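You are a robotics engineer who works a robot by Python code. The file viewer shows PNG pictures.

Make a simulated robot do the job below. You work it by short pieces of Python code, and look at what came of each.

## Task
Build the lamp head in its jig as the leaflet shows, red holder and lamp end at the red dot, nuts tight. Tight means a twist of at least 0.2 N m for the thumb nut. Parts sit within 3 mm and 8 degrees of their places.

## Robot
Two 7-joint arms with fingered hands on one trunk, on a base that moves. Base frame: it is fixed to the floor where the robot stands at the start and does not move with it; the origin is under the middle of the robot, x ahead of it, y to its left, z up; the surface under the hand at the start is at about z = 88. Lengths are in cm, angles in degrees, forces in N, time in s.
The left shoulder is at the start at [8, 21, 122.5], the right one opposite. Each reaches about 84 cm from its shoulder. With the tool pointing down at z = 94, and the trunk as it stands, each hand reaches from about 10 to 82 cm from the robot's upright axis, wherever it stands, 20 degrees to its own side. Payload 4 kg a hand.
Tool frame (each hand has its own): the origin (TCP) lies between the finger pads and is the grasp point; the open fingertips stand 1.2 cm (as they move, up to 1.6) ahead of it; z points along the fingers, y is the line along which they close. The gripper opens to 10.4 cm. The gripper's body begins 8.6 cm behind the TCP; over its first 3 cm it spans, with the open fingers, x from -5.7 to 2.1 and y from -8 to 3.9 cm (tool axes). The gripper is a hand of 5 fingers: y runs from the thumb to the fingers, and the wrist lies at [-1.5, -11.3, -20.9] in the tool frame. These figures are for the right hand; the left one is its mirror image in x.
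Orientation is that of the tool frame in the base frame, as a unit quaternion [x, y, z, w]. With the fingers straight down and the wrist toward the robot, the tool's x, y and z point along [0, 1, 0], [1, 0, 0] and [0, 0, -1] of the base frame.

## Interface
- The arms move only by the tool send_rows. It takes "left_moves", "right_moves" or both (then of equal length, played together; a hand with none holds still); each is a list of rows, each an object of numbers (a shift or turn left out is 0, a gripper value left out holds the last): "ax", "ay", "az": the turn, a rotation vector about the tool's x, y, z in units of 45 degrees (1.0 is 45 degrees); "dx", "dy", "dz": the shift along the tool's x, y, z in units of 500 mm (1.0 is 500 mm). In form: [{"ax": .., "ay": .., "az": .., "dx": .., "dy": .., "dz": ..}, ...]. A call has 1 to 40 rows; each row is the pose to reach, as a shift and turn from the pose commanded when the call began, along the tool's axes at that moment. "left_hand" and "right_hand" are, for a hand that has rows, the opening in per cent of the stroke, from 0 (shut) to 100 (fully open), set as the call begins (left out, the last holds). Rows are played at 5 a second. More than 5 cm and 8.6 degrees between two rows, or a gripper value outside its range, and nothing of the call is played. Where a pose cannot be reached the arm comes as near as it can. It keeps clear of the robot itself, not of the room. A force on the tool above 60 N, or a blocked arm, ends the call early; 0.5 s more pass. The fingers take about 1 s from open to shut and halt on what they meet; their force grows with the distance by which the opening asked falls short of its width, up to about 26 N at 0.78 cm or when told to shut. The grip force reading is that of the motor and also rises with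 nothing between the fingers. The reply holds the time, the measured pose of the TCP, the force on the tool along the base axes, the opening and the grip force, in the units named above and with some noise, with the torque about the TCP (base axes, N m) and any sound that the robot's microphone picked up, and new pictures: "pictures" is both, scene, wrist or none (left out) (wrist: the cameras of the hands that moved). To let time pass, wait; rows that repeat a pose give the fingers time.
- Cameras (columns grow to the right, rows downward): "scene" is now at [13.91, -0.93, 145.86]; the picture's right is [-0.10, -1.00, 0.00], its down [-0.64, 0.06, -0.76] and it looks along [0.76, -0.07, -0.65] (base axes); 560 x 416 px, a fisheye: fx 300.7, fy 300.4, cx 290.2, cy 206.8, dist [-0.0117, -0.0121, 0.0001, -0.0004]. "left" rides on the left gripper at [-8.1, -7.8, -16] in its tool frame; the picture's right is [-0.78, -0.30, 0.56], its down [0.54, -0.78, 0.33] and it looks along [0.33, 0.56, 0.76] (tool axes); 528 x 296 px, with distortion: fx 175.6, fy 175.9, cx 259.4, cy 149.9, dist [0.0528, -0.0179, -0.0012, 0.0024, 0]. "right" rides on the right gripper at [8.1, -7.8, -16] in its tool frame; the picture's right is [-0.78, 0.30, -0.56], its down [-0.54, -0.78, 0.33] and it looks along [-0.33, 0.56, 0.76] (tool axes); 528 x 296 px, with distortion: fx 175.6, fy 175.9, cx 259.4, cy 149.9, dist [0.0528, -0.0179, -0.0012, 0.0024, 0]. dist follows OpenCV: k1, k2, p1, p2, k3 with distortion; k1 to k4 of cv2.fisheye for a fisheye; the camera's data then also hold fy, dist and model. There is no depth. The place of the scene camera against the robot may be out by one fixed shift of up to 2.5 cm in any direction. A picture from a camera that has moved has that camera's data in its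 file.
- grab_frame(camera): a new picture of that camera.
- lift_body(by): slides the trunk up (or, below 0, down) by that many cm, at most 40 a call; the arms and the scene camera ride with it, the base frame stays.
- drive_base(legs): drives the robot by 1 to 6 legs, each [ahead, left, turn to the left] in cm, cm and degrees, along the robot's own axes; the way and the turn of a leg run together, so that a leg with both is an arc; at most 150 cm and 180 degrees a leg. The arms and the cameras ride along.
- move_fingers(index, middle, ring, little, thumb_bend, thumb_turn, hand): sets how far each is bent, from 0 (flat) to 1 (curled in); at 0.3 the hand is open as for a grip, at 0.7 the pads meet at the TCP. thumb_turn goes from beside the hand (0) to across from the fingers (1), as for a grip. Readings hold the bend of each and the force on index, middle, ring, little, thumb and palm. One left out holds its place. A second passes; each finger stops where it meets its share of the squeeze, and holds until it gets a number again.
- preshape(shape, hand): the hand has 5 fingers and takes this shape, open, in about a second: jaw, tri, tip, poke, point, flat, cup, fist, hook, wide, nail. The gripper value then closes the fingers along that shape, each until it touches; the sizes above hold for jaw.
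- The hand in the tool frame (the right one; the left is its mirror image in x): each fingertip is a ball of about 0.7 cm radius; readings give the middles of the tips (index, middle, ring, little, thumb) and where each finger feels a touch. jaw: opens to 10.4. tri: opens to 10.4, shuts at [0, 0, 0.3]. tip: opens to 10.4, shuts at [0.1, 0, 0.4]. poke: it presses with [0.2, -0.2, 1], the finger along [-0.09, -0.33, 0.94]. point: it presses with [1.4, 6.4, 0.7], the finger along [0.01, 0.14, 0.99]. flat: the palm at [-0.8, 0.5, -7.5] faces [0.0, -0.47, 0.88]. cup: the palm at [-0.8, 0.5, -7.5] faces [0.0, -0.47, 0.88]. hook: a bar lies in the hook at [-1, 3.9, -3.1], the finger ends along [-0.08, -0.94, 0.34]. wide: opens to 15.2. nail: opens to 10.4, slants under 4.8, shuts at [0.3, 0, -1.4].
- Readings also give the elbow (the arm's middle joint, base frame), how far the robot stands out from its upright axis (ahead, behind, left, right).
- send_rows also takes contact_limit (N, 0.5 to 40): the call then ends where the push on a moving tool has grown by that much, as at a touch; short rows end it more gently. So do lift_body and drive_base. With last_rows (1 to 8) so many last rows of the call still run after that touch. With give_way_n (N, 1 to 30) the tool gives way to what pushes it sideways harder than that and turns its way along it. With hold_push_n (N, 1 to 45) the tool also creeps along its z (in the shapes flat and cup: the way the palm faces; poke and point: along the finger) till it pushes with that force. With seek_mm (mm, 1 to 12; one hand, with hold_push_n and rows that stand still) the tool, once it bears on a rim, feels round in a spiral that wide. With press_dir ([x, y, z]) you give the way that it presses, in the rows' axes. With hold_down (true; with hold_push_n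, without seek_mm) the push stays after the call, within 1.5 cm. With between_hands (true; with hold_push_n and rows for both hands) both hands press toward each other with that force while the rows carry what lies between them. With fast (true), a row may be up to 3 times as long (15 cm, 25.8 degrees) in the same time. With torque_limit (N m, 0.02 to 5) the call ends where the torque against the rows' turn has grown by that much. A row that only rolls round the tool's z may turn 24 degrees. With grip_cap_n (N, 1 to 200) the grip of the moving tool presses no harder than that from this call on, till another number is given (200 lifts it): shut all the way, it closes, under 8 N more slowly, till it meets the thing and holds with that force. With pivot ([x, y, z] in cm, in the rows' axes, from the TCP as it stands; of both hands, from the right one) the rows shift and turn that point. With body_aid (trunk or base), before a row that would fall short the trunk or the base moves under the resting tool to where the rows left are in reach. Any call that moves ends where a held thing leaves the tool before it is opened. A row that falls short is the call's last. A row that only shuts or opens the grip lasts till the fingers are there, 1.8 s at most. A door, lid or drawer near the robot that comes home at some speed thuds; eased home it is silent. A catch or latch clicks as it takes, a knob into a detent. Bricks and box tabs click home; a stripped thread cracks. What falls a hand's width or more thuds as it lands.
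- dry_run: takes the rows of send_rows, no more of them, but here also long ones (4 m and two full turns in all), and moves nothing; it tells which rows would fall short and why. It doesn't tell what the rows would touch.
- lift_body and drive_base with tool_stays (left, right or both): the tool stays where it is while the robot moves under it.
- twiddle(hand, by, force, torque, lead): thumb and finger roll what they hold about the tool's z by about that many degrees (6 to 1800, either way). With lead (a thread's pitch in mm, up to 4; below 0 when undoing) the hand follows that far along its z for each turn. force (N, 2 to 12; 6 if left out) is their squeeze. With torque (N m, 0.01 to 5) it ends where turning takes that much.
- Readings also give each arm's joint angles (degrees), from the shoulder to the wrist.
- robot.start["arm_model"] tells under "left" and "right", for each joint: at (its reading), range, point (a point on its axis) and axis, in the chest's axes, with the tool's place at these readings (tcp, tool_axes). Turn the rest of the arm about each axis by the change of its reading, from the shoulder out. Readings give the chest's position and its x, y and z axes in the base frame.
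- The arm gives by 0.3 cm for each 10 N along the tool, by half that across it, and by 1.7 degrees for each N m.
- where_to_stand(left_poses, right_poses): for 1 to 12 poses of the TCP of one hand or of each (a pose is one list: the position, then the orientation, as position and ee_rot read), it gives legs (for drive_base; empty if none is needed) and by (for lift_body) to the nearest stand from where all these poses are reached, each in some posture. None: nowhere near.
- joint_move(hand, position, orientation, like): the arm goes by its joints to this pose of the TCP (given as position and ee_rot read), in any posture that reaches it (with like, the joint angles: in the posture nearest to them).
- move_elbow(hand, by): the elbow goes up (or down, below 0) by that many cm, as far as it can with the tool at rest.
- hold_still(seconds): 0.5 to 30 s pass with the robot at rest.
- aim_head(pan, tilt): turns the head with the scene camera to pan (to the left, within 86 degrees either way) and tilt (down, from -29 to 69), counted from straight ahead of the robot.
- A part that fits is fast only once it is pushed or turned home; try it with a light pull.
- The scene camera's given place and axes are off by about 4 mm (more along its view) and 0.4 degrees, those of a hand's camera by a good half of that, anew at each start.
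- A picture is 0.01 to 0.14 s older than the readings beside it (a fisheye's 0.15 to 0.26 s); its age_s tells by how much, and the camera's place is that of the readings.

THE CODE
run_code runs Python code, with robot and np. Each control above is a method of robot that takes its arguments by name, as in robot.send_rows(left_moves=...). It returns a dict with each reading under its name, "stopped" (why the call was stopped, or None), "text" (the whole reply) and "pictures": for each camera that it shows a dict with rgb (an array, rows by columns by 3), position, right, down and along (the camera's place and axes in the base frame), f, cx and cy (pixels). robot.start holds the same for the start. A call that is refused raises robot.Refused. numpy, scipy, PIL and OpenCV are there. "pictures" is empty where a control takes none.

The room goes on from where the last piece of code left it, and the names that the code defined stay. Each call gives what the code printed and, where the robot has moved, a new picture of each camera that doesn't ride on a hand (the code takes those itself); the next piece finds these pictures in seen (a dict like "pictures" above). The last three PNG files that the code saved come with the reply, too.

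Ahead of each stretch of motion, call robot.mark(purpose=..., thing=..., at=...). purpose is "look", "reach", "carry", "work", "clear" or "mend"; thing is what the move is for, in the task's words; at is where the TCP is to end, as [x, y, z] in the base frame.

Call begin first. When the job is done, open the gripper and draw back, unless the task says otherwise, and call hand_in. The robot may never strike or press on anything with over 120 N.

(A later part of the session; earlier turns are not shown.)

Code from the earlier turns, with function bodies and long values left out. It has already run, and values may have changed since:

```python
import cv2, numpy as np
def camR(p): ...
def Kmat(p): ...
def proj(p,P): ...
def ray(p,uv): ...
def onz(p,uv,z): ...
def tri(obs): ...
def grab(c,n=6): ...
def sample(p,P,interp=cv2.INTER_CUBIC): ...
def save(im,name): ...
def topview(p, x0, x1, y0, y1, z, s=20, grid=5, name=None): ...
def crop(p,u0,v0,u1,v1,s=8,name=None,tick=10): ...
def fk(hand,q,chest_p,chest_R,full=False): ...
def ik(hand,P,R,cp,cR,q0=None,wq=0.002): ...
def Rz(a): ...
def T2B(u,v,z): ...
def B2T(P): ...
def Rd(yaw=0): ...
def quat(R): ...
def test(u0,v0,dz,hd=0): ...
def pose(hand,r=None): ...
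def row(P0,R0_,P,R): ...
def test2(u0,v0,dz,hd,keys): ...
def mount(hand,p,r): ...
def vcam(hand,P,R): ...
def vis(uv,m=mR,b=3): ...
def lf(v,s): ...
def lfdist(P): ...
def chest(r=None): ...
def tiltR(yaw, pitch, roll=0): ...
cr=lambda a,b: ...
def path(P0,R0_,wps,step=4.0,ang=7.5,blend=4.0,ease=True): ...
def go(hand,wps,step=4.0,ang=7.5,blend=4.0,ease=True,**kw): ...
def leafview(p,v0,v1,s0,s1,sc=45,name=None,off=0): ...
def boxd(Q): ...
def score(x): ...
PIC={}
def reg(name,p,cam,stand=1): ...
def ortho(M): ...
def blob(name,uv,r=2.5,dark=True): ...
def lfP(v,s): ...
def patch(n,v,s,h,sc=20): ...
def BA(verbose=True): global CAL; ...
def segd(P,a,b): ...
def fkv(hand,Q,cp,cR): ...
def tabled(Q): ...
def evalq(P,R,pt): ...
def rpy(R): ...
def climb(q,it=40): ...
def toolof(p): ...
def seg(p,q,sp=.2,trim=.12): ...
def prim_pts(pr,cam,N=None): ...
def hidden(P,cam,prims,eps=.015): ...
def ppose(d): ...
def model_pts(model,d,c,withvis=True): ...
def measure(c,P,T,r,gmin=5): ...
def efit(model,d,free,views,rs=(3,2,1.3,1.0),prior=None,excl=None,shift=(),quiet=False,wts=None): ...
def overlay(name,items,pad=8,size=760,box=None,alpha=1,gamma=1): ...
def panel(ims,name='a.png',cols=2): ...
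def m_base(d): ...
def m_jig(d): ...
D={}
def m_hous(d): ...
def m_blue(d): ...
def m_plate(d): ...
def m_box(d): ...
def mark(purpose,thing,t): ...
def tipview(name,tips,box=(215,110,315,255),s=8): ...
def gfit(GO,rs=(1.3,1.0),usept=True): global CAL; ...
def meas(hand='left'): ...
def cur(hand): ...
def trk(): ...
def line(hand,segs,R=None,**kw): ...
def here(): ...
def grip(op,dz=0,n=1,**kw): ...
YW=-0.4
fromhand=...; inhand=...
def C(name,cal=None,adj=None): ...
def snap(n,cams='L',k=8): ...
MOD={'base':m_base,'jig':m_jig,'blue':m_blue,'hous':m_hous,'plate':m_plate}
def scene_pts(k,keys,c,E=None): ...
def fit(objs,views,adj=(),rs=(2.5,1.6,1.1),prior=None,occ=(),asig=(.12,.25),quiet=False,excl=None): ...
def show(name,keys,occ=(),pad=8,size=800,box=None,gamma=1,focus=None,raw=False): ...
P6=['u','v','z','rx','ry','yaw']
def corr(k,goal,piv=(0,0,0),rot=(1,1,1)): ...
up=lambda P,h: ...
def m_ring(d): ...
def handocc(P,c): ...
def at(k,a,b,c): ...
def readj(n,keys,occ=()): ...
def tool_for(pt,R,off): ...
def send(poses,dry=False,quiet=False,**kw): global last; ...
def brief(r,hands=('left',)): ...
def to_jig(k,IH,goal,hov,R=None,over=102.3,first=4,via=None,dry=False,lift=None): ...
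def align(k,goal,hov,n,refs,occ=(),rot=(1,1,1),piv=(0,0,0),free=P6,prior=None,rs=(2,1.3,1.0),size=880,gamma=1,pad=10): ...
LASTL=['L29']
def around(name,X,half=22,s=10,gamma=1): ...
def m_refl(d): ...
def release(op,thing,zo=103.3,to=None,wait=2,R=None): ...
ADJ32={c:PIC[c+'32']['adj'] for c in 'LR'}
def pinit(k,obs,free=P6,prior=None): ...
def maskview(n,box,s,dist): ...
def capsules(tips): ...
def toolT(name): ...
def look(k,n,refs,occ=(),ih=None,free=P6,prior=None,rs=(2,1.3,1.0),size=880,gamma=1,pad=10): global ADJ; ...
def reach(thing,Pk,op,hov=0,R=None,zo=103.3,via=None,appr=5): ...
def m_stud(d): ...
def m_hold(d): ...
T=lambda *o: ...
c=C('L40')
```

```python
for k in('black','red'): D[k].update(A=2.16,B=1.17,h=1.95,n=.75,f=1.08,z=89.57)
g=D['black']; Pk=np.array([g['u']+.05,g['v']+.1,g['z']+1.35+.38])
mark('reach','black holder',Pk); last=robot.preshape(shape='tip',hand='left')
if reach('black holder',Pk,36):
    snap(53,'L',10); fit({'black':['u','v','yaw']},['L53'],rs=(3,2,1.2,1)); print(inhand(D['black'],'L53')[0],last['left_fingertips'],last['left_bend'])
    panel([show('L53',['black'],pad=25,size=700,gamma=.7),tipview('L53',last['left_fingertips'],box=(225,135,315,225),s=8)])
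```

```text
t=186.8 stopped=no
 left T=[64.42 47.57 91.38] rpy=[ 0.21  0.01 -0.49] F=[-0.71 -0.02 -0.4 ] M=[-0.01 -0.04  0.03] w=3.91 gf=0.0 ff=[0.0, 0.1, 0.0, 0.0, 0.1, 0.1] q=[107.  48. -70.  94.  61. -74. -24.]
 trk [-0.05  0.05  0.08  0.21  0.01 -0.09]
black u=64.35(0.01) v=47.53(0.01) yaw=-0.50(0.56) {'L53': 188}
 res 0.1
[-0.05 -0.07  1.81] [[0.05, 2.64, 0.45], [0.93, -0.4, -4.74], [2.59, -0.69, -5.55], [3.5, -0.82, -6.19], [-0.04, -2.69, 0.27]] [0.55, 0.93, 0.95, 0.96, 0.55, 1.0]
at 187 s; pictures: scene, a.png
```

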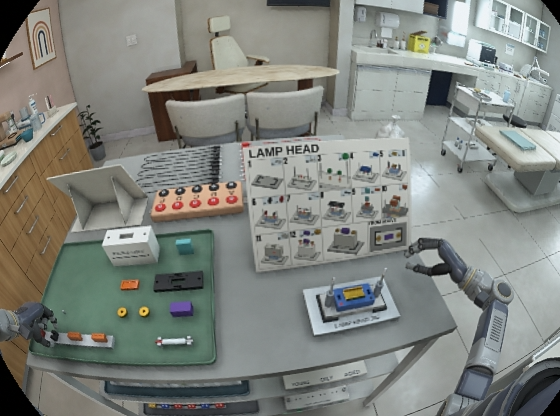

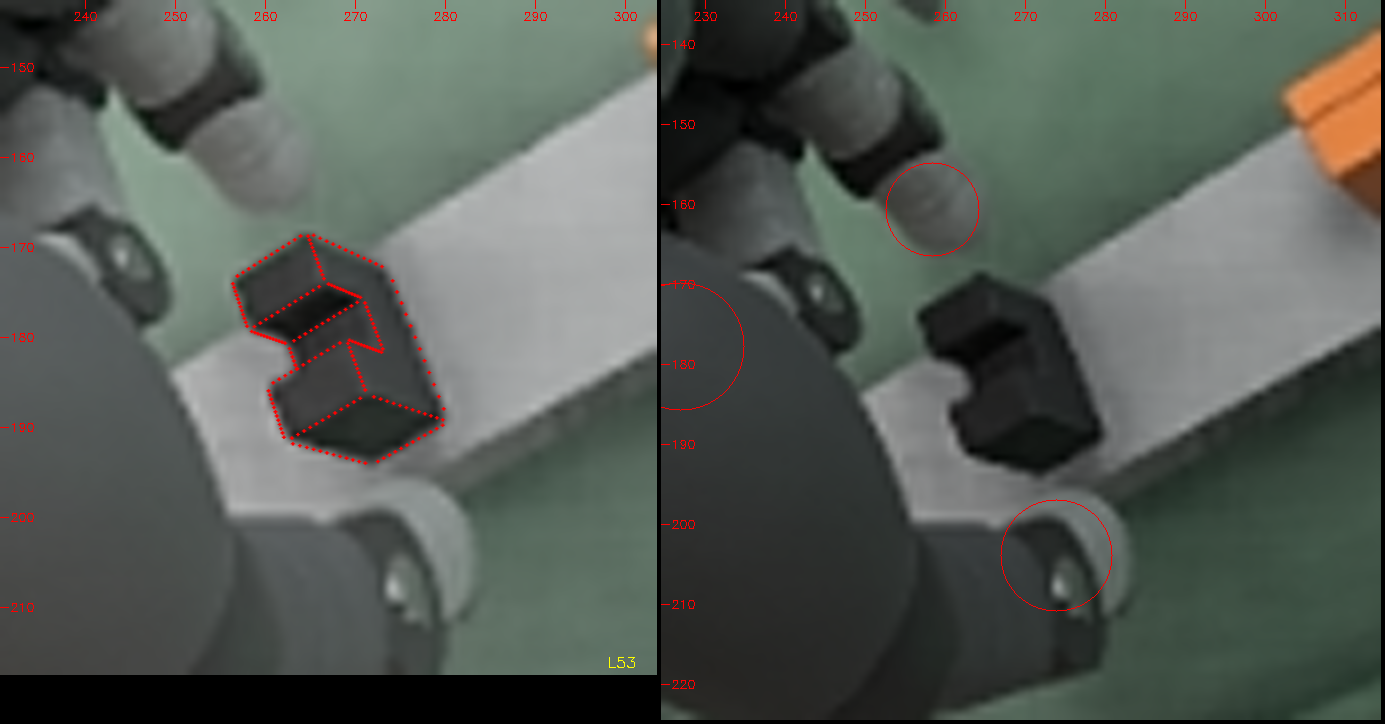

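```python
grip(0,n=6,grip_cap_n=9); snap(54,'L',8)
D['black'].update(rx=0,ry=0); fit({'black':['u','v','yaw']},['L54'],rs=(2,1.2,1)); IH=inhand(D['black'],'L54'); print(IH[0]); panel([show('L54',['black'],pad=20,size=500,gamma=.7)],'b.png')
gp=at('blue',0,-3.38,2.18); G=dict(u=gp[0],v=gp[1],z=gp[2],yaw=D['blue']['yaw']); print(G); mark('carry','black holder',tool_for(gp,Rd(YW),IH[0]))
def to_jig(k,IH,goal,hov,R=None,over=102.3,first=4,via=None,dry=False,slow=0):
    R=Rd(YW) if R is None else R; Ph=tool_for(up(goal,hov),R,IH[0]); P=here(); zo=max(over+IH[0][2],103,Ph[2]+1); Rc=cur('left')[1]
    pre=[(T2B(*up(P,h)),Rc) for h in np.arange(.5,slow+.01,.5)]
    wp=[(T2B(*up(P,first)),Rc)]+(via or [])+[(T2B(Ph[0]+1,-6,zo),R),(T2B(Ph[0],Ph[1],zo),R),(T2B(*up(Ph,1.0)),R)]
    pp=pre+path(*(pre[-1] if pre else cur('left')),wp,blend=2.5)[:-1]+[(T2B(*up(Ph,h)),R) for h in(.6,.2,0)]
    t=send({'left':pp},dry=True)
    if 'short' in t or dry: print(t); return False
    send({'left':pp}); trk(); return True
ADJ=dict(ADJ32); REF=['jig','base','blue']
if last['left_grip_width']>1.4 and to_jig('black',IH,gp,1.7,over=103.2,first=5,slow=1.5,via=[(T2B(66,35,100),Rd(YW))]):
    look('black',55,REF,['refl','sp1','sp2'],ih=IH,rs=(2.5,1.6,1.1),pad=20,gamma=.7); print(' off',np.array([D['black'][p]-G.get(p,0) for p in P6]))
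```

```text
t=189.2 stopped=no
 left T=[64.43 47.56 91.38] rpy=[ 0.19  0.   -0.5 ] F=[-0.03  0.2   0.2 ] M=[-0.04 -0.01  0.01] w=1.92 gf=8.8 ff=[8.3, 0.1, 0.1, 0.1, 8.3, 0.0] q=[107.  48. -70.  94.  61. -74. -24.]
 left_mean force: [-0.09, 0.09, -0.02] | left_touch: [[-0.09, 1.11, 0.41], -, -, -, [0.05, -1.04, 0.35]]
 tips [[0.01, 1.58, 0.39], [0.9, -0.29, -5.76], [2.59, -0.64, -6.48], [3.63, -0.73, -7.01], [0.05, -1.56, 0.33]]
black u=64.47(0.01) v=47.57(0.01) yaw=-1.70(0.65) {'L54': 151}
 res 0.09
[0.   0.04 1.81]
{'u': np.float64(67.77132469851603), 'v': np.float64(-28.313028519291528), 'z': np.float64(93.29587035356388), 'yaw': -0.37747741631145776}
t=196.1 stopped=no
 left T=[ 67.83 -28.41  96.71] rpy=[-0.04  0.1  -0.48] F=[-0.01 -0.51  1.  ] M=[-0.01 -0.    0.  ] w=1.93 gf=8.7 ff=[7.9, 0.1, 0.1, 0.0, 7.9, 0.0] q=[-30.  80. -83.  57.  41. -90.  90.]
 left_touch: [[0.03, 1.25, 0.29], -, -, -, [-0.04, -1.03, 0.29]]
 trk [ 0.1  -0.09 -0.09 -0.04  0.1  -0.08]
 pred [ 67.77 -28.38  95.02   0.26   0.06  -1.52]
black u=67.78(0.02) v=-28.40(0.02) z=95.04(0.01) rx=0.16(0.72) ry=0.63(0.69) yaw=-1.69(0.67) {'L55': 116, 'R55': 97}
 res 0.13
 off [ 0.   -0.08  1.74  0.16  0.63 -1.31]
at 196 s; pictures: scene, b.png, a.png
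```

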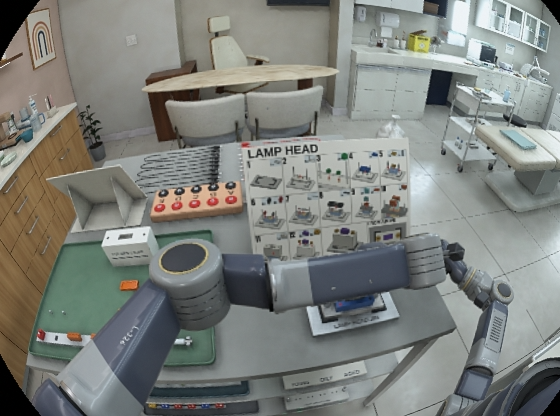

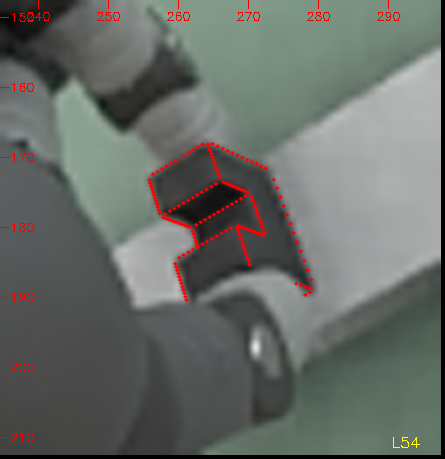

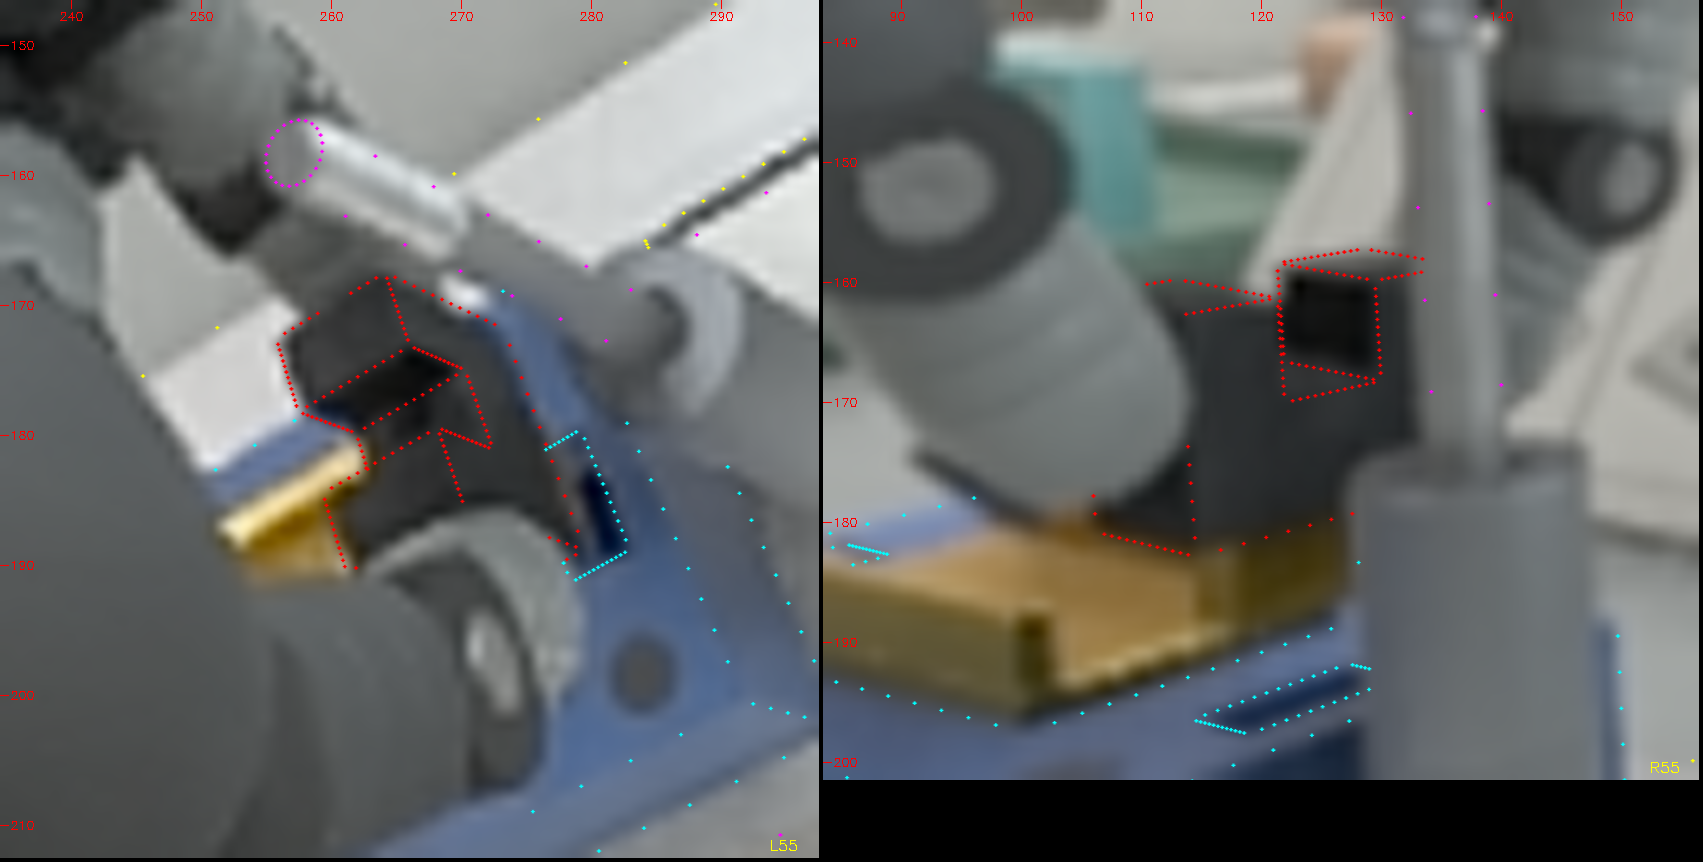

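```python
Pg,Rg=corr('black',G,rot=(0,0,.8))
line('left',[(up(Pg,1.15),.25),(up(Pg,-.3),.1)],R=Rg,contact_limit=3)
look('black',56,REF,['refl','sp1','sp2'],rs=(2,1.3,1.0),pad=20,gamma=.7,prior={'rx':3,'ry':3,'yaw':2}); print(' off',np.array([D['black'][p]-G.get(p,0) for p in P6]))
```

```text
shift [-0.    0.08 -1.74] turn [-0.   -0.    1.05]
t=198.2 stopped=stopped in row 8 (left hand): the force on the tool changed by as much
 left T=[ 67.95 -28.28  95.82] rpy=[0.19 0.13 0.37] F=[0.49 0.09 0.6 ] M=[-0.01 -0.03  0.01] w=1.87 gf=9.2 ff=[8.0, 0.0, 0.1, 0.0, 7.9, 0.0] q=[-30.  79. -83.  57.  40. -90.  91.]
 left_touch: [[0.03, 1.04, 0.42], -, -, -, [-0.04, -1.08, 0.33]]
 trk [ 0.23 -0.04  0.    0.19  0.13 -0.28]
 pred [ 67.81 -28.21  94.2    0.31   0.53  -0.81]
black u=67.79(0.02) v=-28.22(0.02) z=94.23(0.01) rx=1.53(0.81) ry=0.64(0.70) yaw=0.86(0.69) {'L56': 111, 'R56': 98}
 res 0.14
 off [0.02 0.09 0.93 1.53 0.64 1.24]
at 198 s; pictures: scene, a.png
```

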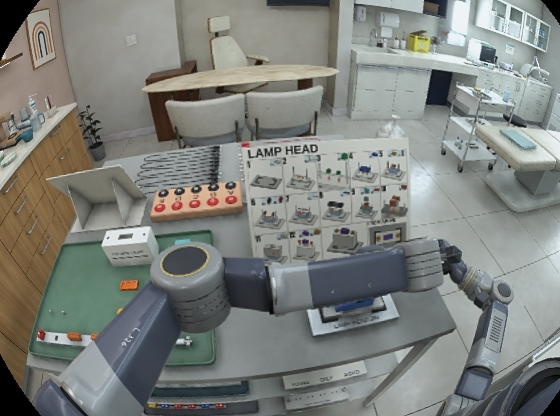

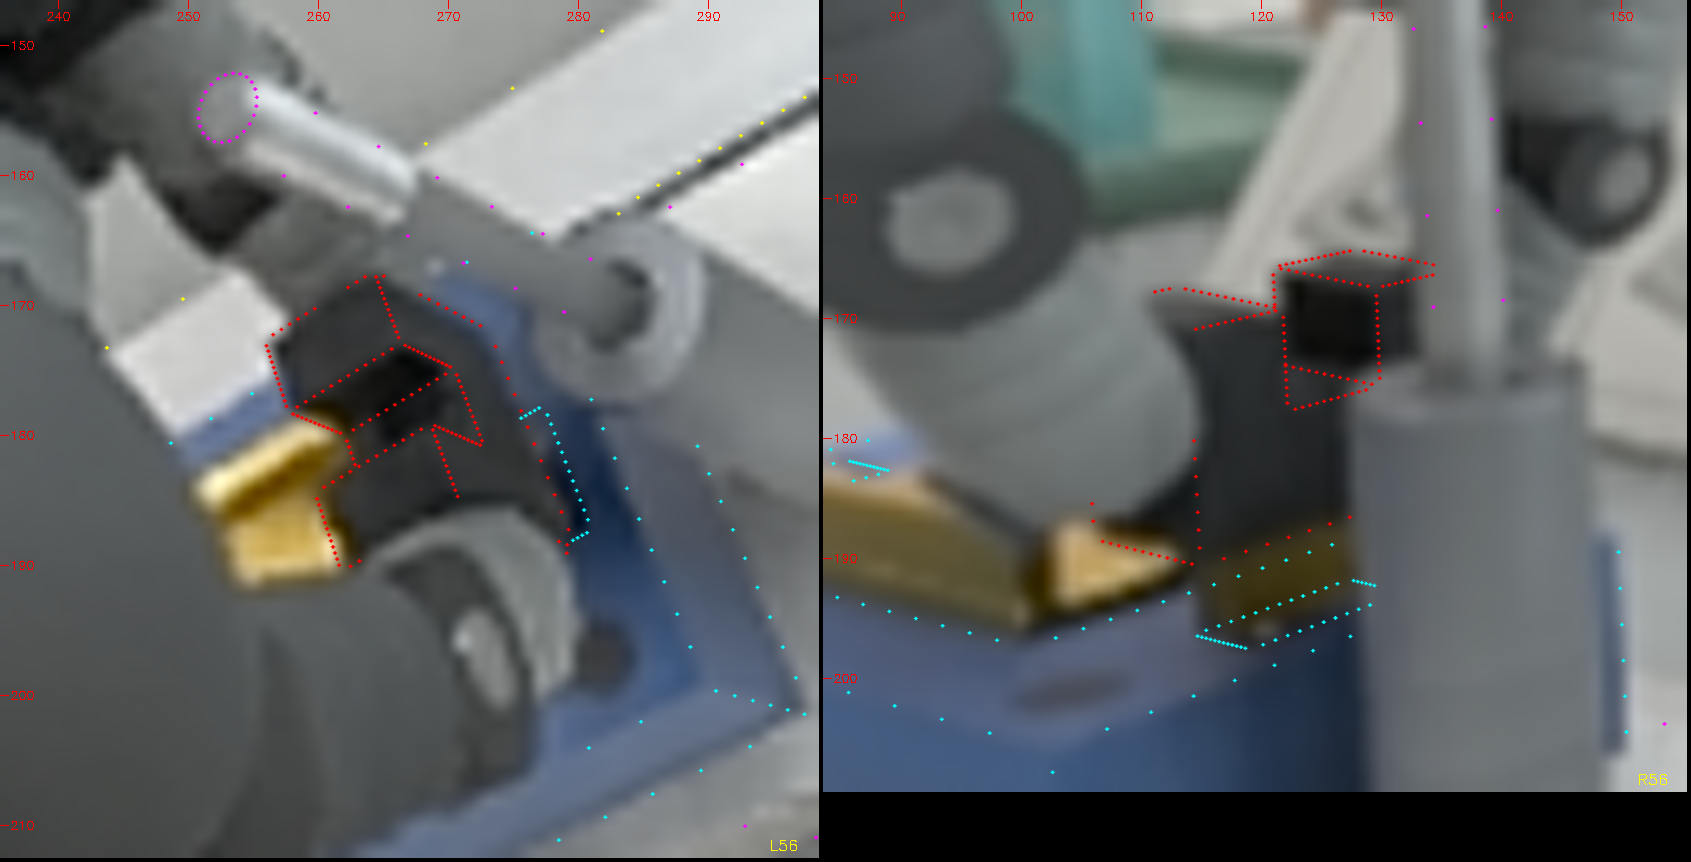

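```python
P=here(); Pg=P+[-.02,-.1,0]
line('left',[(up(Pg,.02),.2),(up(Pg,-1.25),.1)],contact_limit=3.5)
look('black',57,REF,['refl','sp1','sp2'],rs=(2,1.3,1.0),pad=20,gamma=.7,prior={'rx':3,'ry':3,'yaw':2}); print(' off',np.array([D['black'][p]-G.get(p,0) for p in P6]))
```

```text
t=200.1 stopped=stopped in row 7 (left hand): the force on the tool changed by as much
 left T=[ 67.84 -28.43  95.68] rpy=[0.05 0.06 0.39] F=[-0.42 -1.09 -0.2 ] M=[ 0.01 -0.02  0.  ] w=1.87 gf=8.5 ff=[8.1, 0.1, 0.0, 0.1, 8.0, 0.0] q=[-30.  79. -83.  56.  40. -90.  91.]
 left_touch: [[-0.03, 1.18, 0.36], -, -, -, [-0.07, -1.07, 0.32]]
 trk [ 0.13 -0.09  0.    0.05  0.06 -0.26]
 pred [ 67.78 -28.36  94.1    1.51   0.58   0.9 ]
black u=67.79(0.03) v=-28.31(0.02) z=94.06(0.01) rx=3.57(0.74) ry=0.12(0.72) yaw=1.78(0.60) {'L57': 121, 'R57': 75}
 res 0.12
 off [0.02 0.   0.76 3.57 0.12 2.15]
at 200 s; pictures: scene, a.png
```

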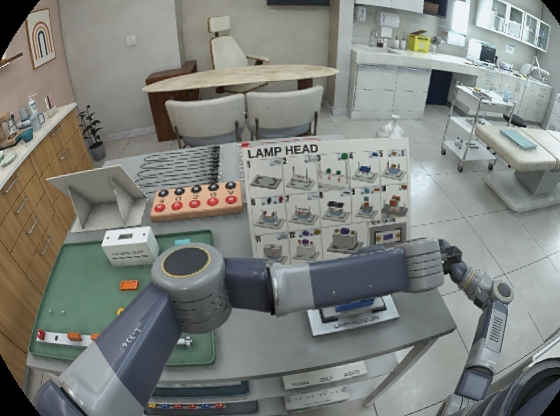

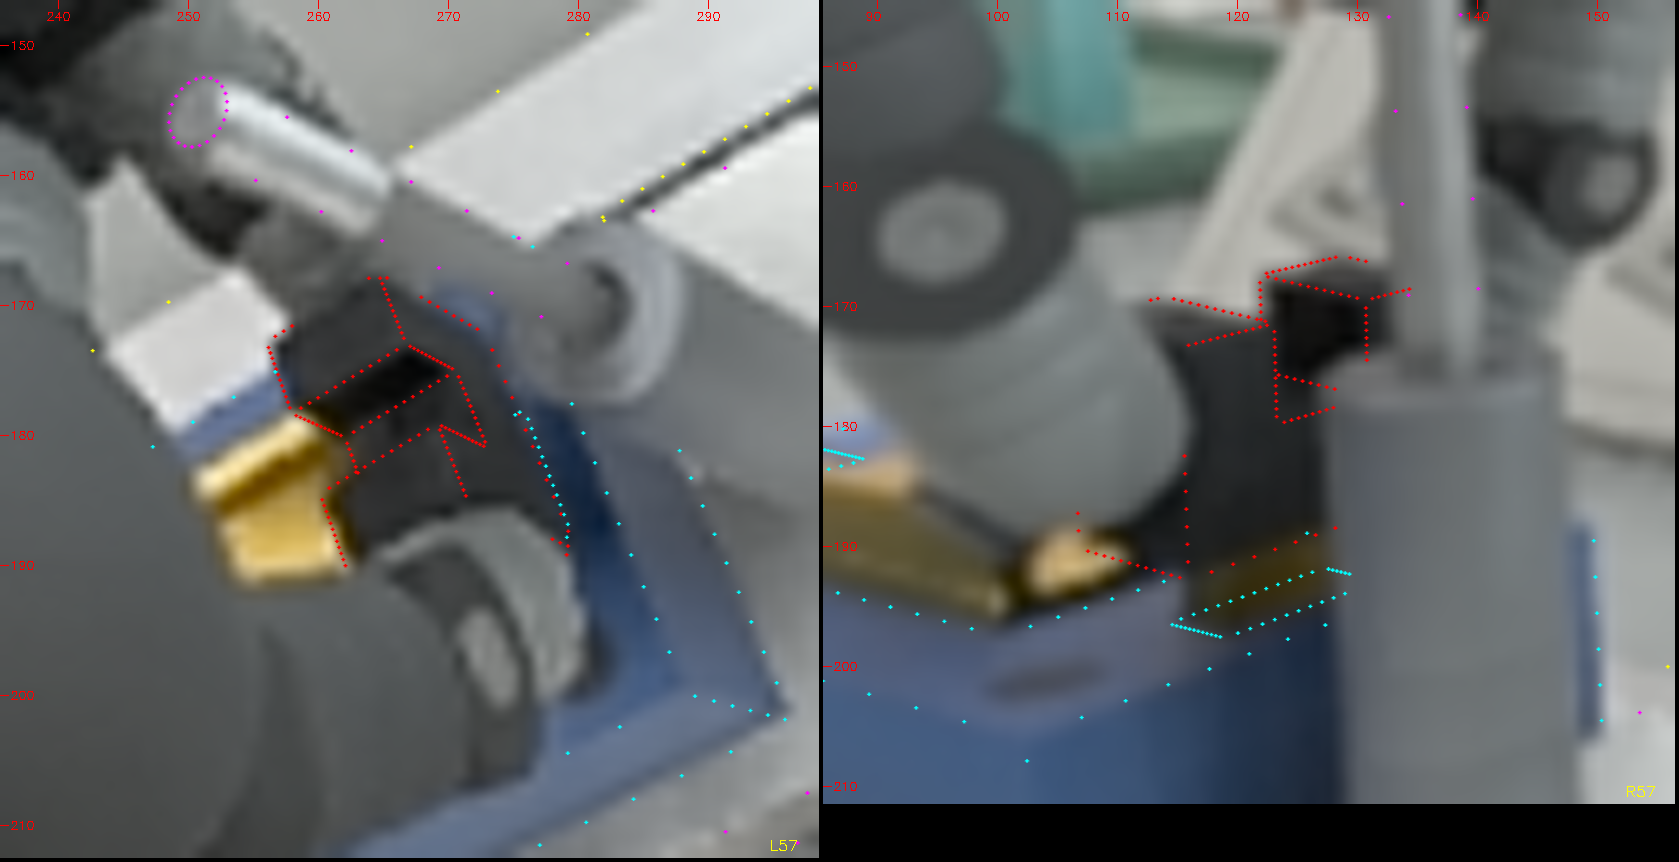

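```python
mark('work','black holder',up(here(),-.75))
grip(0,n=10,hold_push_n=7,grip_cap_n=13)
look('black',58,REF,['refl','sp1','sp2'],rs=(2,1.3,1.0),pad=20,gamma=.7,prior={'rx':3,'ry':3,'yaw':2}); print(' off',np.array([D['black'][p]-G.get(p,0) for p in P6]))
```

```text
t=202.2 stopped=no
 left T=[ 67.89 -28.38  94.76] rpy=[ 0.01 -0.01  0.44] F=[ 0.72 -0.08  6.4 ] M=[-0.04 -0.01  0.03] w=1.86 gf=13.3 ff=[13.3, 0.0, 0.0, 0.0, 12.8, 0.0] q=[-30.  78. -83.  56.  39. -89.  91.]
 left_mean force: [0.13, 0.29, 4.06] | left_touch: [[-0.1, 1.17, 0.34], -, -, -, [0.06, -1.0, 0.34]]
 tips [[-0.11, 1.64, 0.46], [0.89, -0.17, -5.93], [2.49, -0.49, -6.63], [3.71, -0.62, -7.01], [0.01, -1.56, 0.28]]
 pred [ 67.78 -28.37  93.23   3.33  -0.04   1.72]
black u=67.88(0.03) v=-28.40(0.04) z=93.31(0.01) rx=-0.12(1.17) ry=-0.46(0.77) yaw=-0.55(0.67) {'L58': 116, 'R58': 83}
 res 0.13
 off [ 0.11 -0.09  0.02 -0.12 -0.46 -0.18]
at 202 s; pictures: scene, a.png
```

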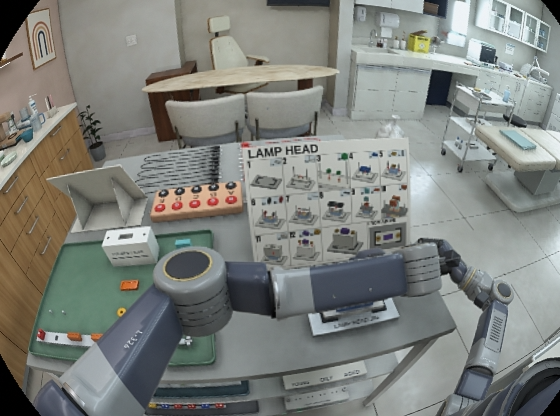

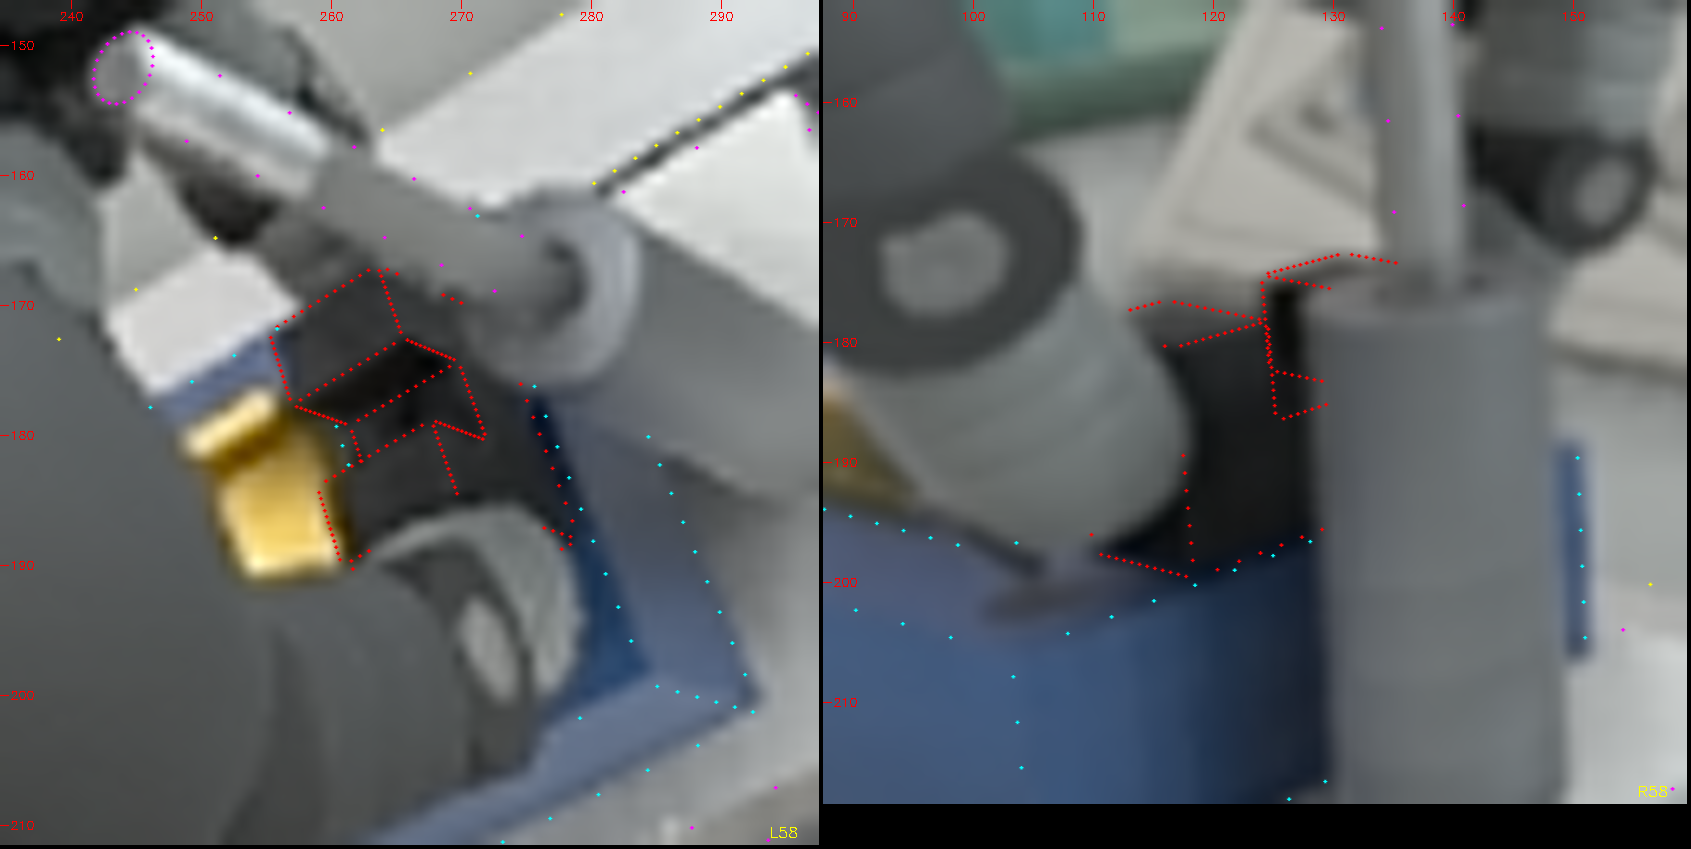

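```python
release(36,'black holder',zo=103.4)
def survey(n,objs,occ=(),keys=None,name='b.png'):
    snap(n,'LR',10); v=[f'L{n}',f'R{n}']
    for c in 'LR': PIC[f'{c}{n}']['adj']=ADJ32[c].copy()
    o={'jig':[],'base':[],'blue':[]}; o={k:[] for k in o}; fit(o,v,adj=v,occ=[k for k in list(objs)+list(occ) if k not in o],rs=(3,2),quiet=True)
    o.update(objs); fit(o,v,adj=v,occ=occ,rs=(2,1.3,1.0),prior={'rx':3,'ry':3,'yaw':2}); LASTL[0]=v[0]
    ks=keys or list(objs); panel([show(x,ks,occ=[k for k in list(o)+list(occ) if k not in ks],pad=12,size=850,gamma=.8) for x in v],name)
survey(59,{'black':P6,'blue':['u','v','yaw'],'base':['u','v','yaw']},['refl','sp1','sp2'])
g=D['red']; Pk=np.array([g['u']+.03,g['v']+.12,g['z']+1.4+.38])
if reach('red holder',Pk,36):
    snap(60,'L',10); fit({'red':['u','v','yaw']},['L60'],rs=(3,2,1.2,1)); print(inhand(D['red'],'L60')[0],last['left_fingertips'],last['left_bend'])
    panel([show('L60',['red'],pad=25,size=600,gamma=.7)])
```

```text
t=205.3 stopped=no
 left T=[ 67.89 -27.21 103.07] rpy=[ 0.06 -0.05 -0.44] F=[ 0.51 -0.62  0.  ] M=[ 0.   -0.01  0.02] w=3.81 gf=0.0 ff=[0.1, 0.0, 0.0, 0.1, 0.0, 0.1] q=[-28.  85. -78.  61.  42. -97.  87.]
 trk [ 0.18  0.12 -0.33  0.06 -0.05 -0.04]
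base u=67.80(0.01) v=-25.01(0.02) yaw=-0.08(0.12) {'L59': 94, 'R59': 90}
blue u=67.83(0.01) v=-24.99(0.02) yaw=-0.05(0.19) {'L59': 86, 'R59': 84}
black u=67.85(0.02) v=-28.43(0.03) z=93.35(0.02) rx=-0.18(0.63) ry=-0.15(0.52) yaw=-0.24(0.56) {'L59': 164, 'R59': 121}
 adj {'L59': array([ 0.23,  0.01, -0.27, -0.08, -0.45,  0.06]), 'R59': array([-0.11,  0.1 ,  0.06, -0.18, -0.06, -0.05])}
 res 0.14
t=211.1 stopped=no
 left T=[64.48 52.55 91.09] rpy=[ 0.04  0.07 -0.45] F=[ 0.18 -0.48 -0.8 ] M=[-0.05 -0.01  0.01] w=3.81 gf=0.1 ff=[0.0, 0.0, 0.0, 0.0, 0.0, 0.0] q=[ 99.  45. -54.  83.  59. -79. -35.]
 trk [ 0.01  0.03 -0.26  0.04  0.07 -0.05]
red u=64.40(0.01) v=52.54(0.01) yaw=-0.01(0.54) {'L60': 191}
 res 0.15
[-0.01 -0.08  1.52] [[-0.02, 2.53, 0.41], [0.86, -0.38, -4.72], [2.49, -0.66, -5.49], [3.72, -0.76, -6.17], [-0.03, -2.62, 0.33]] [0.55, 0.93, 0.95, 0.96, 0.55, 1.0]
at 211 s; pictures: scene, b.png, a.png
```

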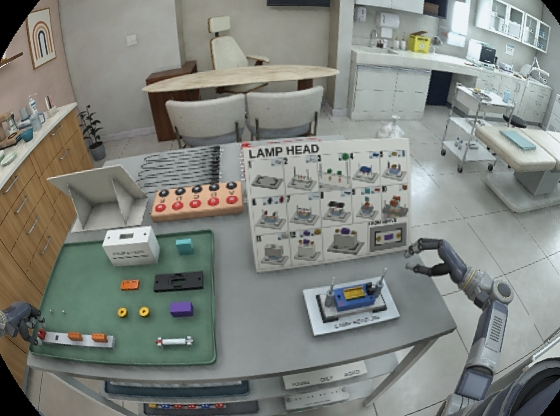

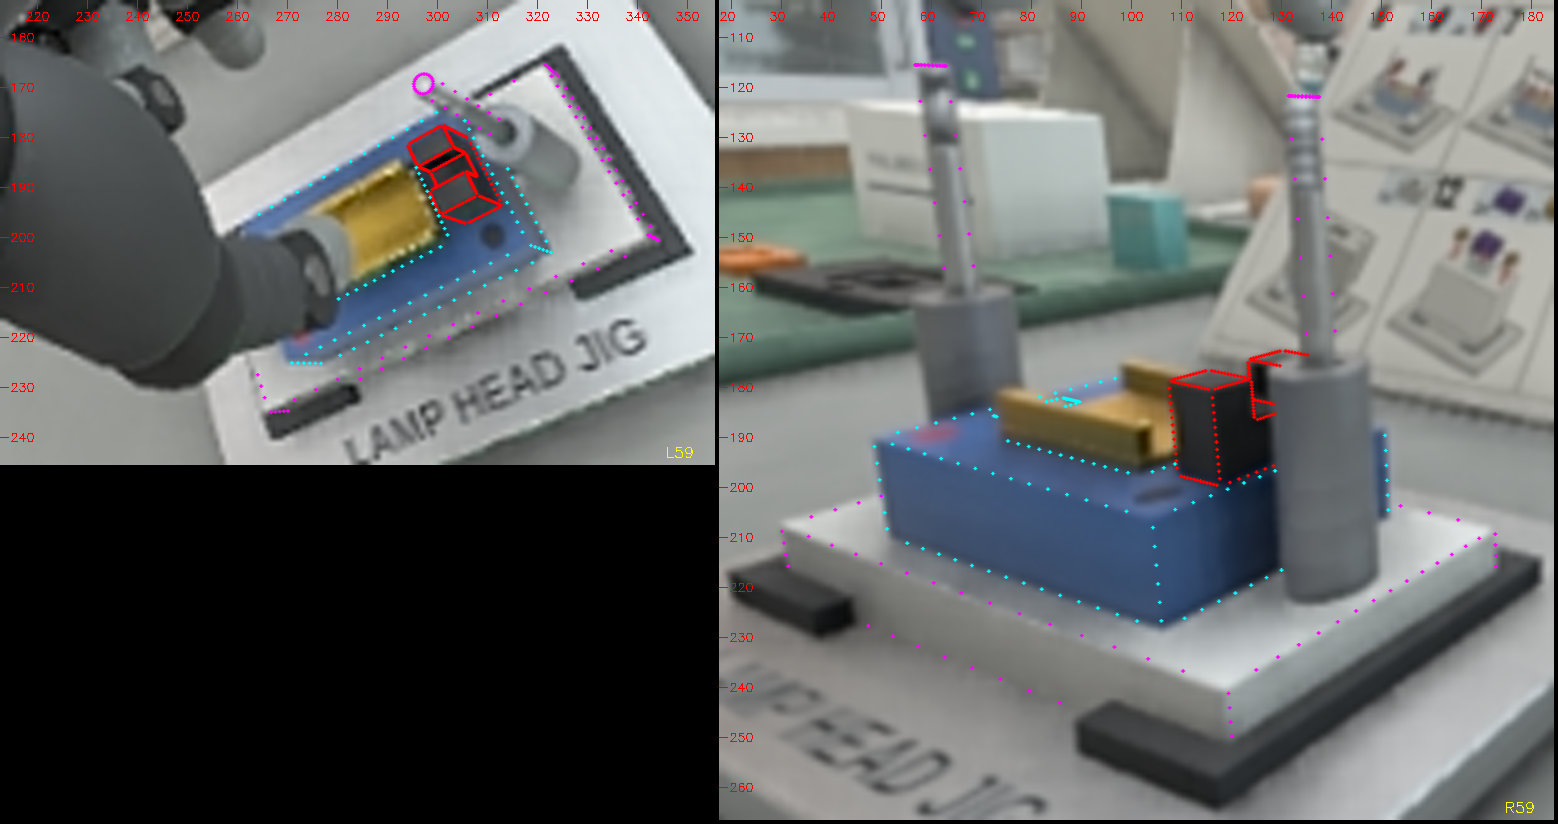

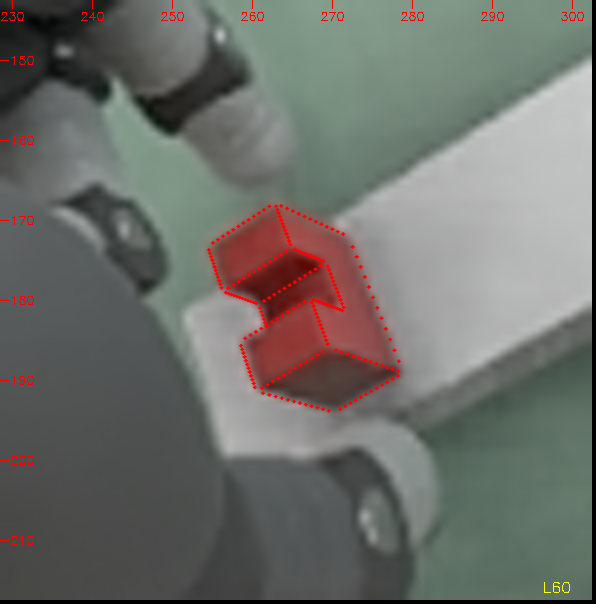

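```python
P0,Rr=cur('left'); Rk=tiltR(YW,0,8); pin=P0+Rr@np.array([0,0,.38])+[0,0,.33]+T2B(-.04,0,0); Pn=pin-Rk@np.array([0,0,.38])
send({'left':path(P0,Rr,[(Pn,Rk)],step=2,ang=4)})
grip(0,n=6,grip_cap_n=12); snap(61,'L',8)
D['red'].update(rx=0,ry=0); fit({'red':['u','v','yaw']},['L61'],rs=(2,1.2,1)); IH=inhand(D['red'],'L61'); print(IH[0])
gp=at('blue',0,3.38,2.18); G=dict(u=gp[0],v=gp[1],z=gp[2],yaw=D['blue']['yaw']); print(G); mark('carry','red holder',tool_for(gp,Rk,IH[0]))
P=here(); line('left',[(up(P,1.5),.5),(up(P,4),1.3)])
last=robot.move_fingers(hand='left',ring=.25,little=.25); brief(last); print(last['left_fingertips'],last['left_bend'])
snap(62,'L',8); D['red']=fromhand(D['red'],IH,'L62')
panel([show(n,['red'],pad=30,size=600,gamma=.7) for n in('L62',)]+[crop(C('L61'),220,135,310,225,6)])
```

```text
t=212.3 stopped=no
 left T=[64.37 52.57 91.35] rpy=[ 8.33 -0.06 -0.4 ] F=[-0.51  0.01  0.  ] M=[-0.03  0.04  0.  ] w=3.81 gf=0.0 ff=[0.0, 0.0, 0.0, 0.0, 0.0, 0.0] q=[ 97.  39. -49.  90.  47. -80. -38.]
t=214.2 stopped=no
 left T=[64.35 52.58 91.34] rpy=[ 8.3  -0.03 -0.38] F=[ 0.05  0.31 -0.9 ] M=[-0.   -0.03 -0.02] w=1.8 gf=12.5 ff=[11.1, 0.1, 0.0, 0.1, 10.7, 0.0] q=[ 97.  39. -49.  90.  47. -80. -38.]
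 left_mean force: [0.29, 0.09, 0.2] | left_touch: [[0.03, 1.0, 0.34], -, -, -, [-0.03, -1.22, 0.28]]
 tips [[0.0, 1.37, 0.49], [0.85, -0.35, -5.52], [2.48, -0.71, -6.35], [3.61, -0.73, -6.76], [0.07, -1.66, 0.32]]
red u=64.15(0.01) v=52.51(0.01) yaw=-0.97(0.85) {'L61': 146}
 res 0.18
[-0.33 -0.2   1.74]
{'u': np.float64(67.84042542615518), 'v': np.float64(-21.615692825075772), 'z': np.float64(93.30544318076068), 'yaw': -0.04846854141366758}
t=215.7 stopped=no
 left T=[64.42 52.33 95.38] rpy=[ 8.15 -0.08 -0.41] F=[ 0.27 -0.36  0.  ] M=[-0.02 -0.01 -0.01] w=1.71 gf=12.0 ff=[10.3, 0.0, 0.0, 0.0, 10.4, 0.1] q=[ 91.  41. -39.  92.  46. -88. -37.]
 left_touch: [[-0.03, 0.95, 0.39], -, -, -, [-0.03, -1.21, 0.28]]
 trk [-0.02 -0.14 -0.29  0.15 -0.08 -0.01]
t=217.0 stopped=no
 left T=[64.42 52.37 95.36] rpy=[ 8.16 -0.07 -0.4 ] F=[ 0.27 -0.36  0.3 ] M=[-0.01 -0.    0.04] w=1.65 gf=10.4 ff=[10.4, 0.0, 0.0, 0.1, 10.5, 0.0] q=[ 91.  41. -39.  92.  46. -88. -37.]
 left_mean force: [0.04, 0.16, -0.09] | left_touch: [[-0.09, 1.03, 0.43], -, -, -, [-0.06, -1.2, 0.33]]
[[-0.02, 1.36, 0.45], [0.82, -0.13, -5.93], [2.7, -0.65, -5.15], [3.63, -0.77, -5.98], [0.07, -1.66, 0.32]] [0.64, 1.0, 0.93, 0.95, 0.63, 1.0]
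at 217 s; pictures: scene, a.png
```

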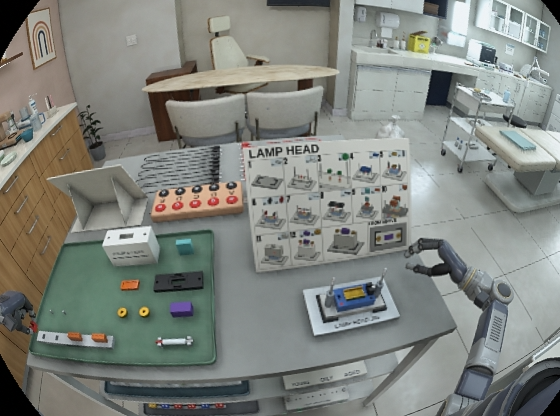

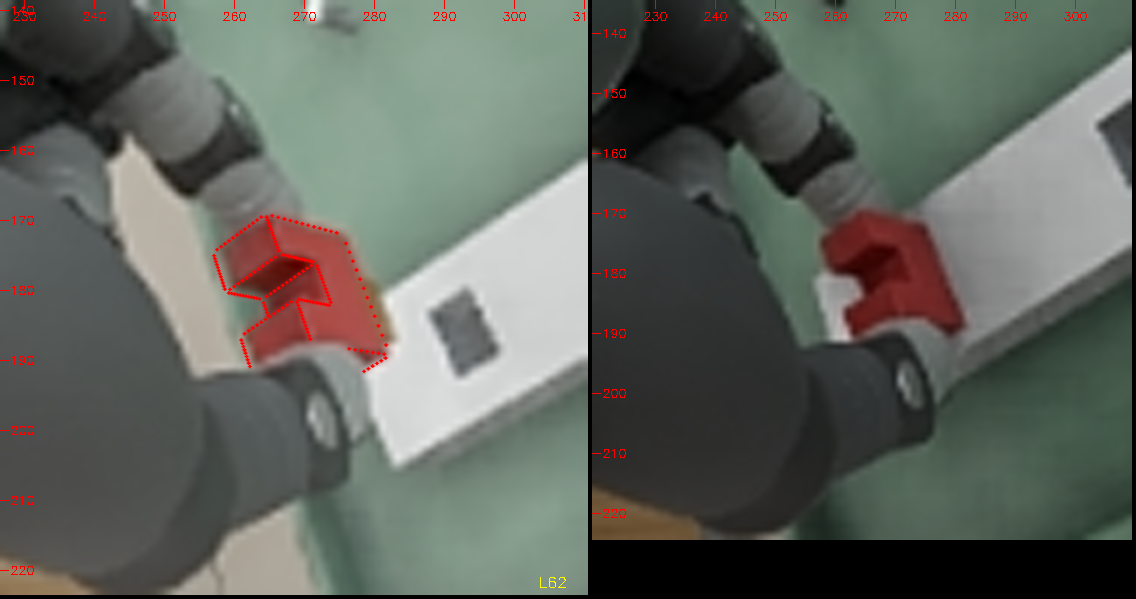

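```python
r=robot.hold_still(seconds=0.5)
print(r['text'])
import inspect
```

```text
t: 217.5
left_position: [72.25, 40.62, 95.48]
left_ee_rot: [0.765, 0.64, 0.055, -0.046]
left_ft_force: [-0.1, -0.6, 0.1]
left_mean force: [-0.45, -0.19, 0.26]
left_ft_torque: [-0.01, 0.02, 0.0]
left_grip_width: 1.65
left_grip_force: 10.3
left_shape: fingers
left_bend: [0.64, 1.0, 0.91, 0.94, 0.63, 1.0]
left_finger forces: [10.4, 0.1, 0.1, 0.1, 10.4, 0.1]
left_fingertips: [[-0.02, 1.36, 0.45], [0.82, -0.13, -5.93], [2.67, -0.53, -4.95], [3.65, -0.78, -5.75], [0.07, -1.66, 0.32]]
left_touch: [[-0.03, 0.96, 0.37], -, -, -, [0.03, -1.17, 0.4]]
left_joint angles: [90.9, 40.6, -39.1, 92.1, 45.7, -87.7, -36.7]
left_elbow: [38.75, 30.39, 98.74]
right_position: [64.91, -52.48, 94.94]
right_ee_rot: [0.565, 0.651, 0.507, 0.024]
right_ft_force: [0.0, -0.1, 0.4]
right_mean force: [-0.03, 0.11, 0.11]
right_ft_torque: [-0.01, 0.03, -0.04]
right_grip_width: 0.97
right_grip_force: 0.0
right_shape: jaw
right_bend: [0.67, 0.66, 0.66, 0.66, 0.67, 1.0]
right_finger forces: [0.0, 0.0, 0.0, 0.0, 0.0, 0.0]
right_fingertips: [[0.6, 1.21, 0.34], [-1.06, 1.23, 0.42], [-2.65, 1.28, 0.11], [-4.3, 1.49, -1.21], [0.03, -1.32, 0.34]]
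right_joint angles: [61.2, 27.8, -22.4, 62.8, 102.1, -80.5, -58.8]
right_elbow: [27.34, -40.42, 95.22]
trunk travel left (down, up): [-60.1, 23.9]
robot x, y, heading: [22.82, -5.89, -14.3]
stands out: [56.8, 27.0, 62.9, 56.8]
chest position: [22.73, -6.05, 122.66]
chest axes: [[0.9684, -0.2492, -0.0017], [0.2492, 0.9684, -0.0003], [0.0017, -0.0001, 1.0]]
head pan, tilt: [-5.5, 40.2]
at 217 s; pictures: scene
```

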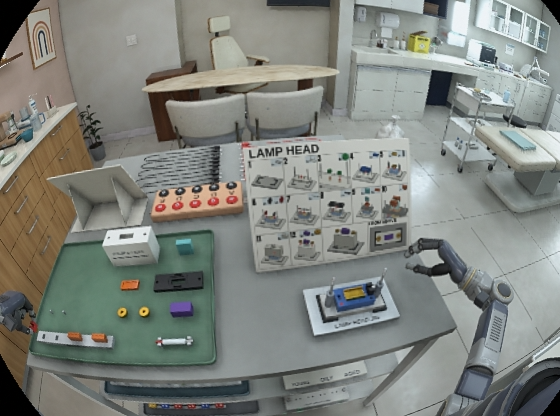

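```python
r=robot.move_fingers(ring=.25,little=.25,hand='left')
for k in ['t','left_bend','left_finger forces','left_fingertips','left_grip_width','stopped']: print(k,r.get(k))
print(r['text'][:300])
```

```text
t 218.7
left_bend [0.64, 1.0, 0.84, 0.86, 0.63, 1.0]
left_finger forces [10.5, 0.1, 0.0, 0.0, 10.4, 0.0]
left_fingertips [[-0.02, 1.36, 0.45], [0.82, -0.13, -5.93], [2.71, -0.02, -3.78], [3.76, -0.57, -4.7], [0.07, -1.66, 0.32]]
left_grip_width 1.65
stopped None
t: 218.7
left_position: [72.25, 40.62, 95.48]
left_ee_rot: [0.765, 0.64, 0.055, -0.046]
left_ft_force: [-0.2, 1.0, 0.9]
left_mean force: [-0.11, 0.06, -0.18]
left_ft_torque: [0.01, 0.0, -0.01]
left_grip_width: 1.65
left_grip_force: 10.2
left_shape: fingers
left_bend: [0.64, 1.0, 0.84, 0.86, 0.63, 1.
at 219 s; pictures: scene
```

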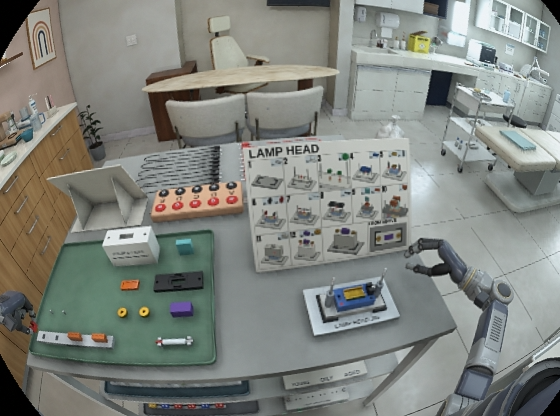

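```python
print(IH, gp, G)
Ph=tool_for(up(gp,1.7),Rk,IH[0]); P=here(); zo=max(103.2+IH[0][2],103); Rc=cur('left')[1]
mark('carry','red holder',tool_for(gp,Rk,IH[0]))
wp=[(T2B(*up(P,4)),Rc),(T2B(Ph[0]+1,-6,zo),Rk),(T2B(Ph[0],Ph[1],zo),Rk)]
print(Ph,zo)
t=go('left',wp,blend=2.5,dry=True); print(t)
if 'short' not in t:
    r=go('left',wp,blend=2.5); trk()
    for k in ['t','left_bend','left_finger forces','left_fingertips','left_grip_width','stopped']: print(k,r.get(k))
```

```text
(array([-0.33, -0.2 ,  1.74]), array([[-0.01,  0.99,  0.14],
       [ 1.  ,  0.01,  0.  ],
       [-0.  ,  0.14, -0.99]])) [ 67.84 -21.62  93.31] {'u': np.float64(67.84042542615518), 'v': np.float64(-21.615692825075772), 'z': np.float64(93.30544318076068), 'yaw': -0.04846854141366758}
[ 68.05 -21.53  96.78] 104.94467961772021
every row is in reach
left fingertips at the last pose, as now bent (base frame): [[64.8, -33.3, 104.2], [63.2, -33.0, 110.5], [63.7, -30.9, 108.7], [63.4, -29.8, 109.8], [61.8, -32.6, 104.3]]
t=224.0 stopped=no
 left T=[ 68.05 -21.58 104.82] rpy=[ 7.99 -0.07 -0.39] F=[ 0.67  0.22 -1.  ] M=[0.01 0.01 0.01] w=1.62 gf=9.7 ff=[10.2, 0.0, 0.0, 0.1, 10.3, 0.0] q=[ -21.   93.  -87.   68.   54. -102.   86.]
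 left_touch: [[-0.11, 1.05, 0.4], -, -, -, [-0.03, -1.3, 0.3]]
 trk [ 0.   -0.05 -0.12 -0.01 -0.07  0.01]
t 224.0
left_bend [0.64, 1.0, 0.82, 0.85, 0.63, 1.0]
left_finger forces [10.2, 0.0, 0.0, 0.1, 10.3, 0.0]
left_fingertips [[-0.02, 1.36, 0.45], [0.82, -0.13, -5.93], [2.68, 0.26, -3.51], [3.77, -0.47, -4.51], [0.07, -1.66, 0.32]]
left_grip_width 1.62
stopped None
at 224 s; pictures: scene
```

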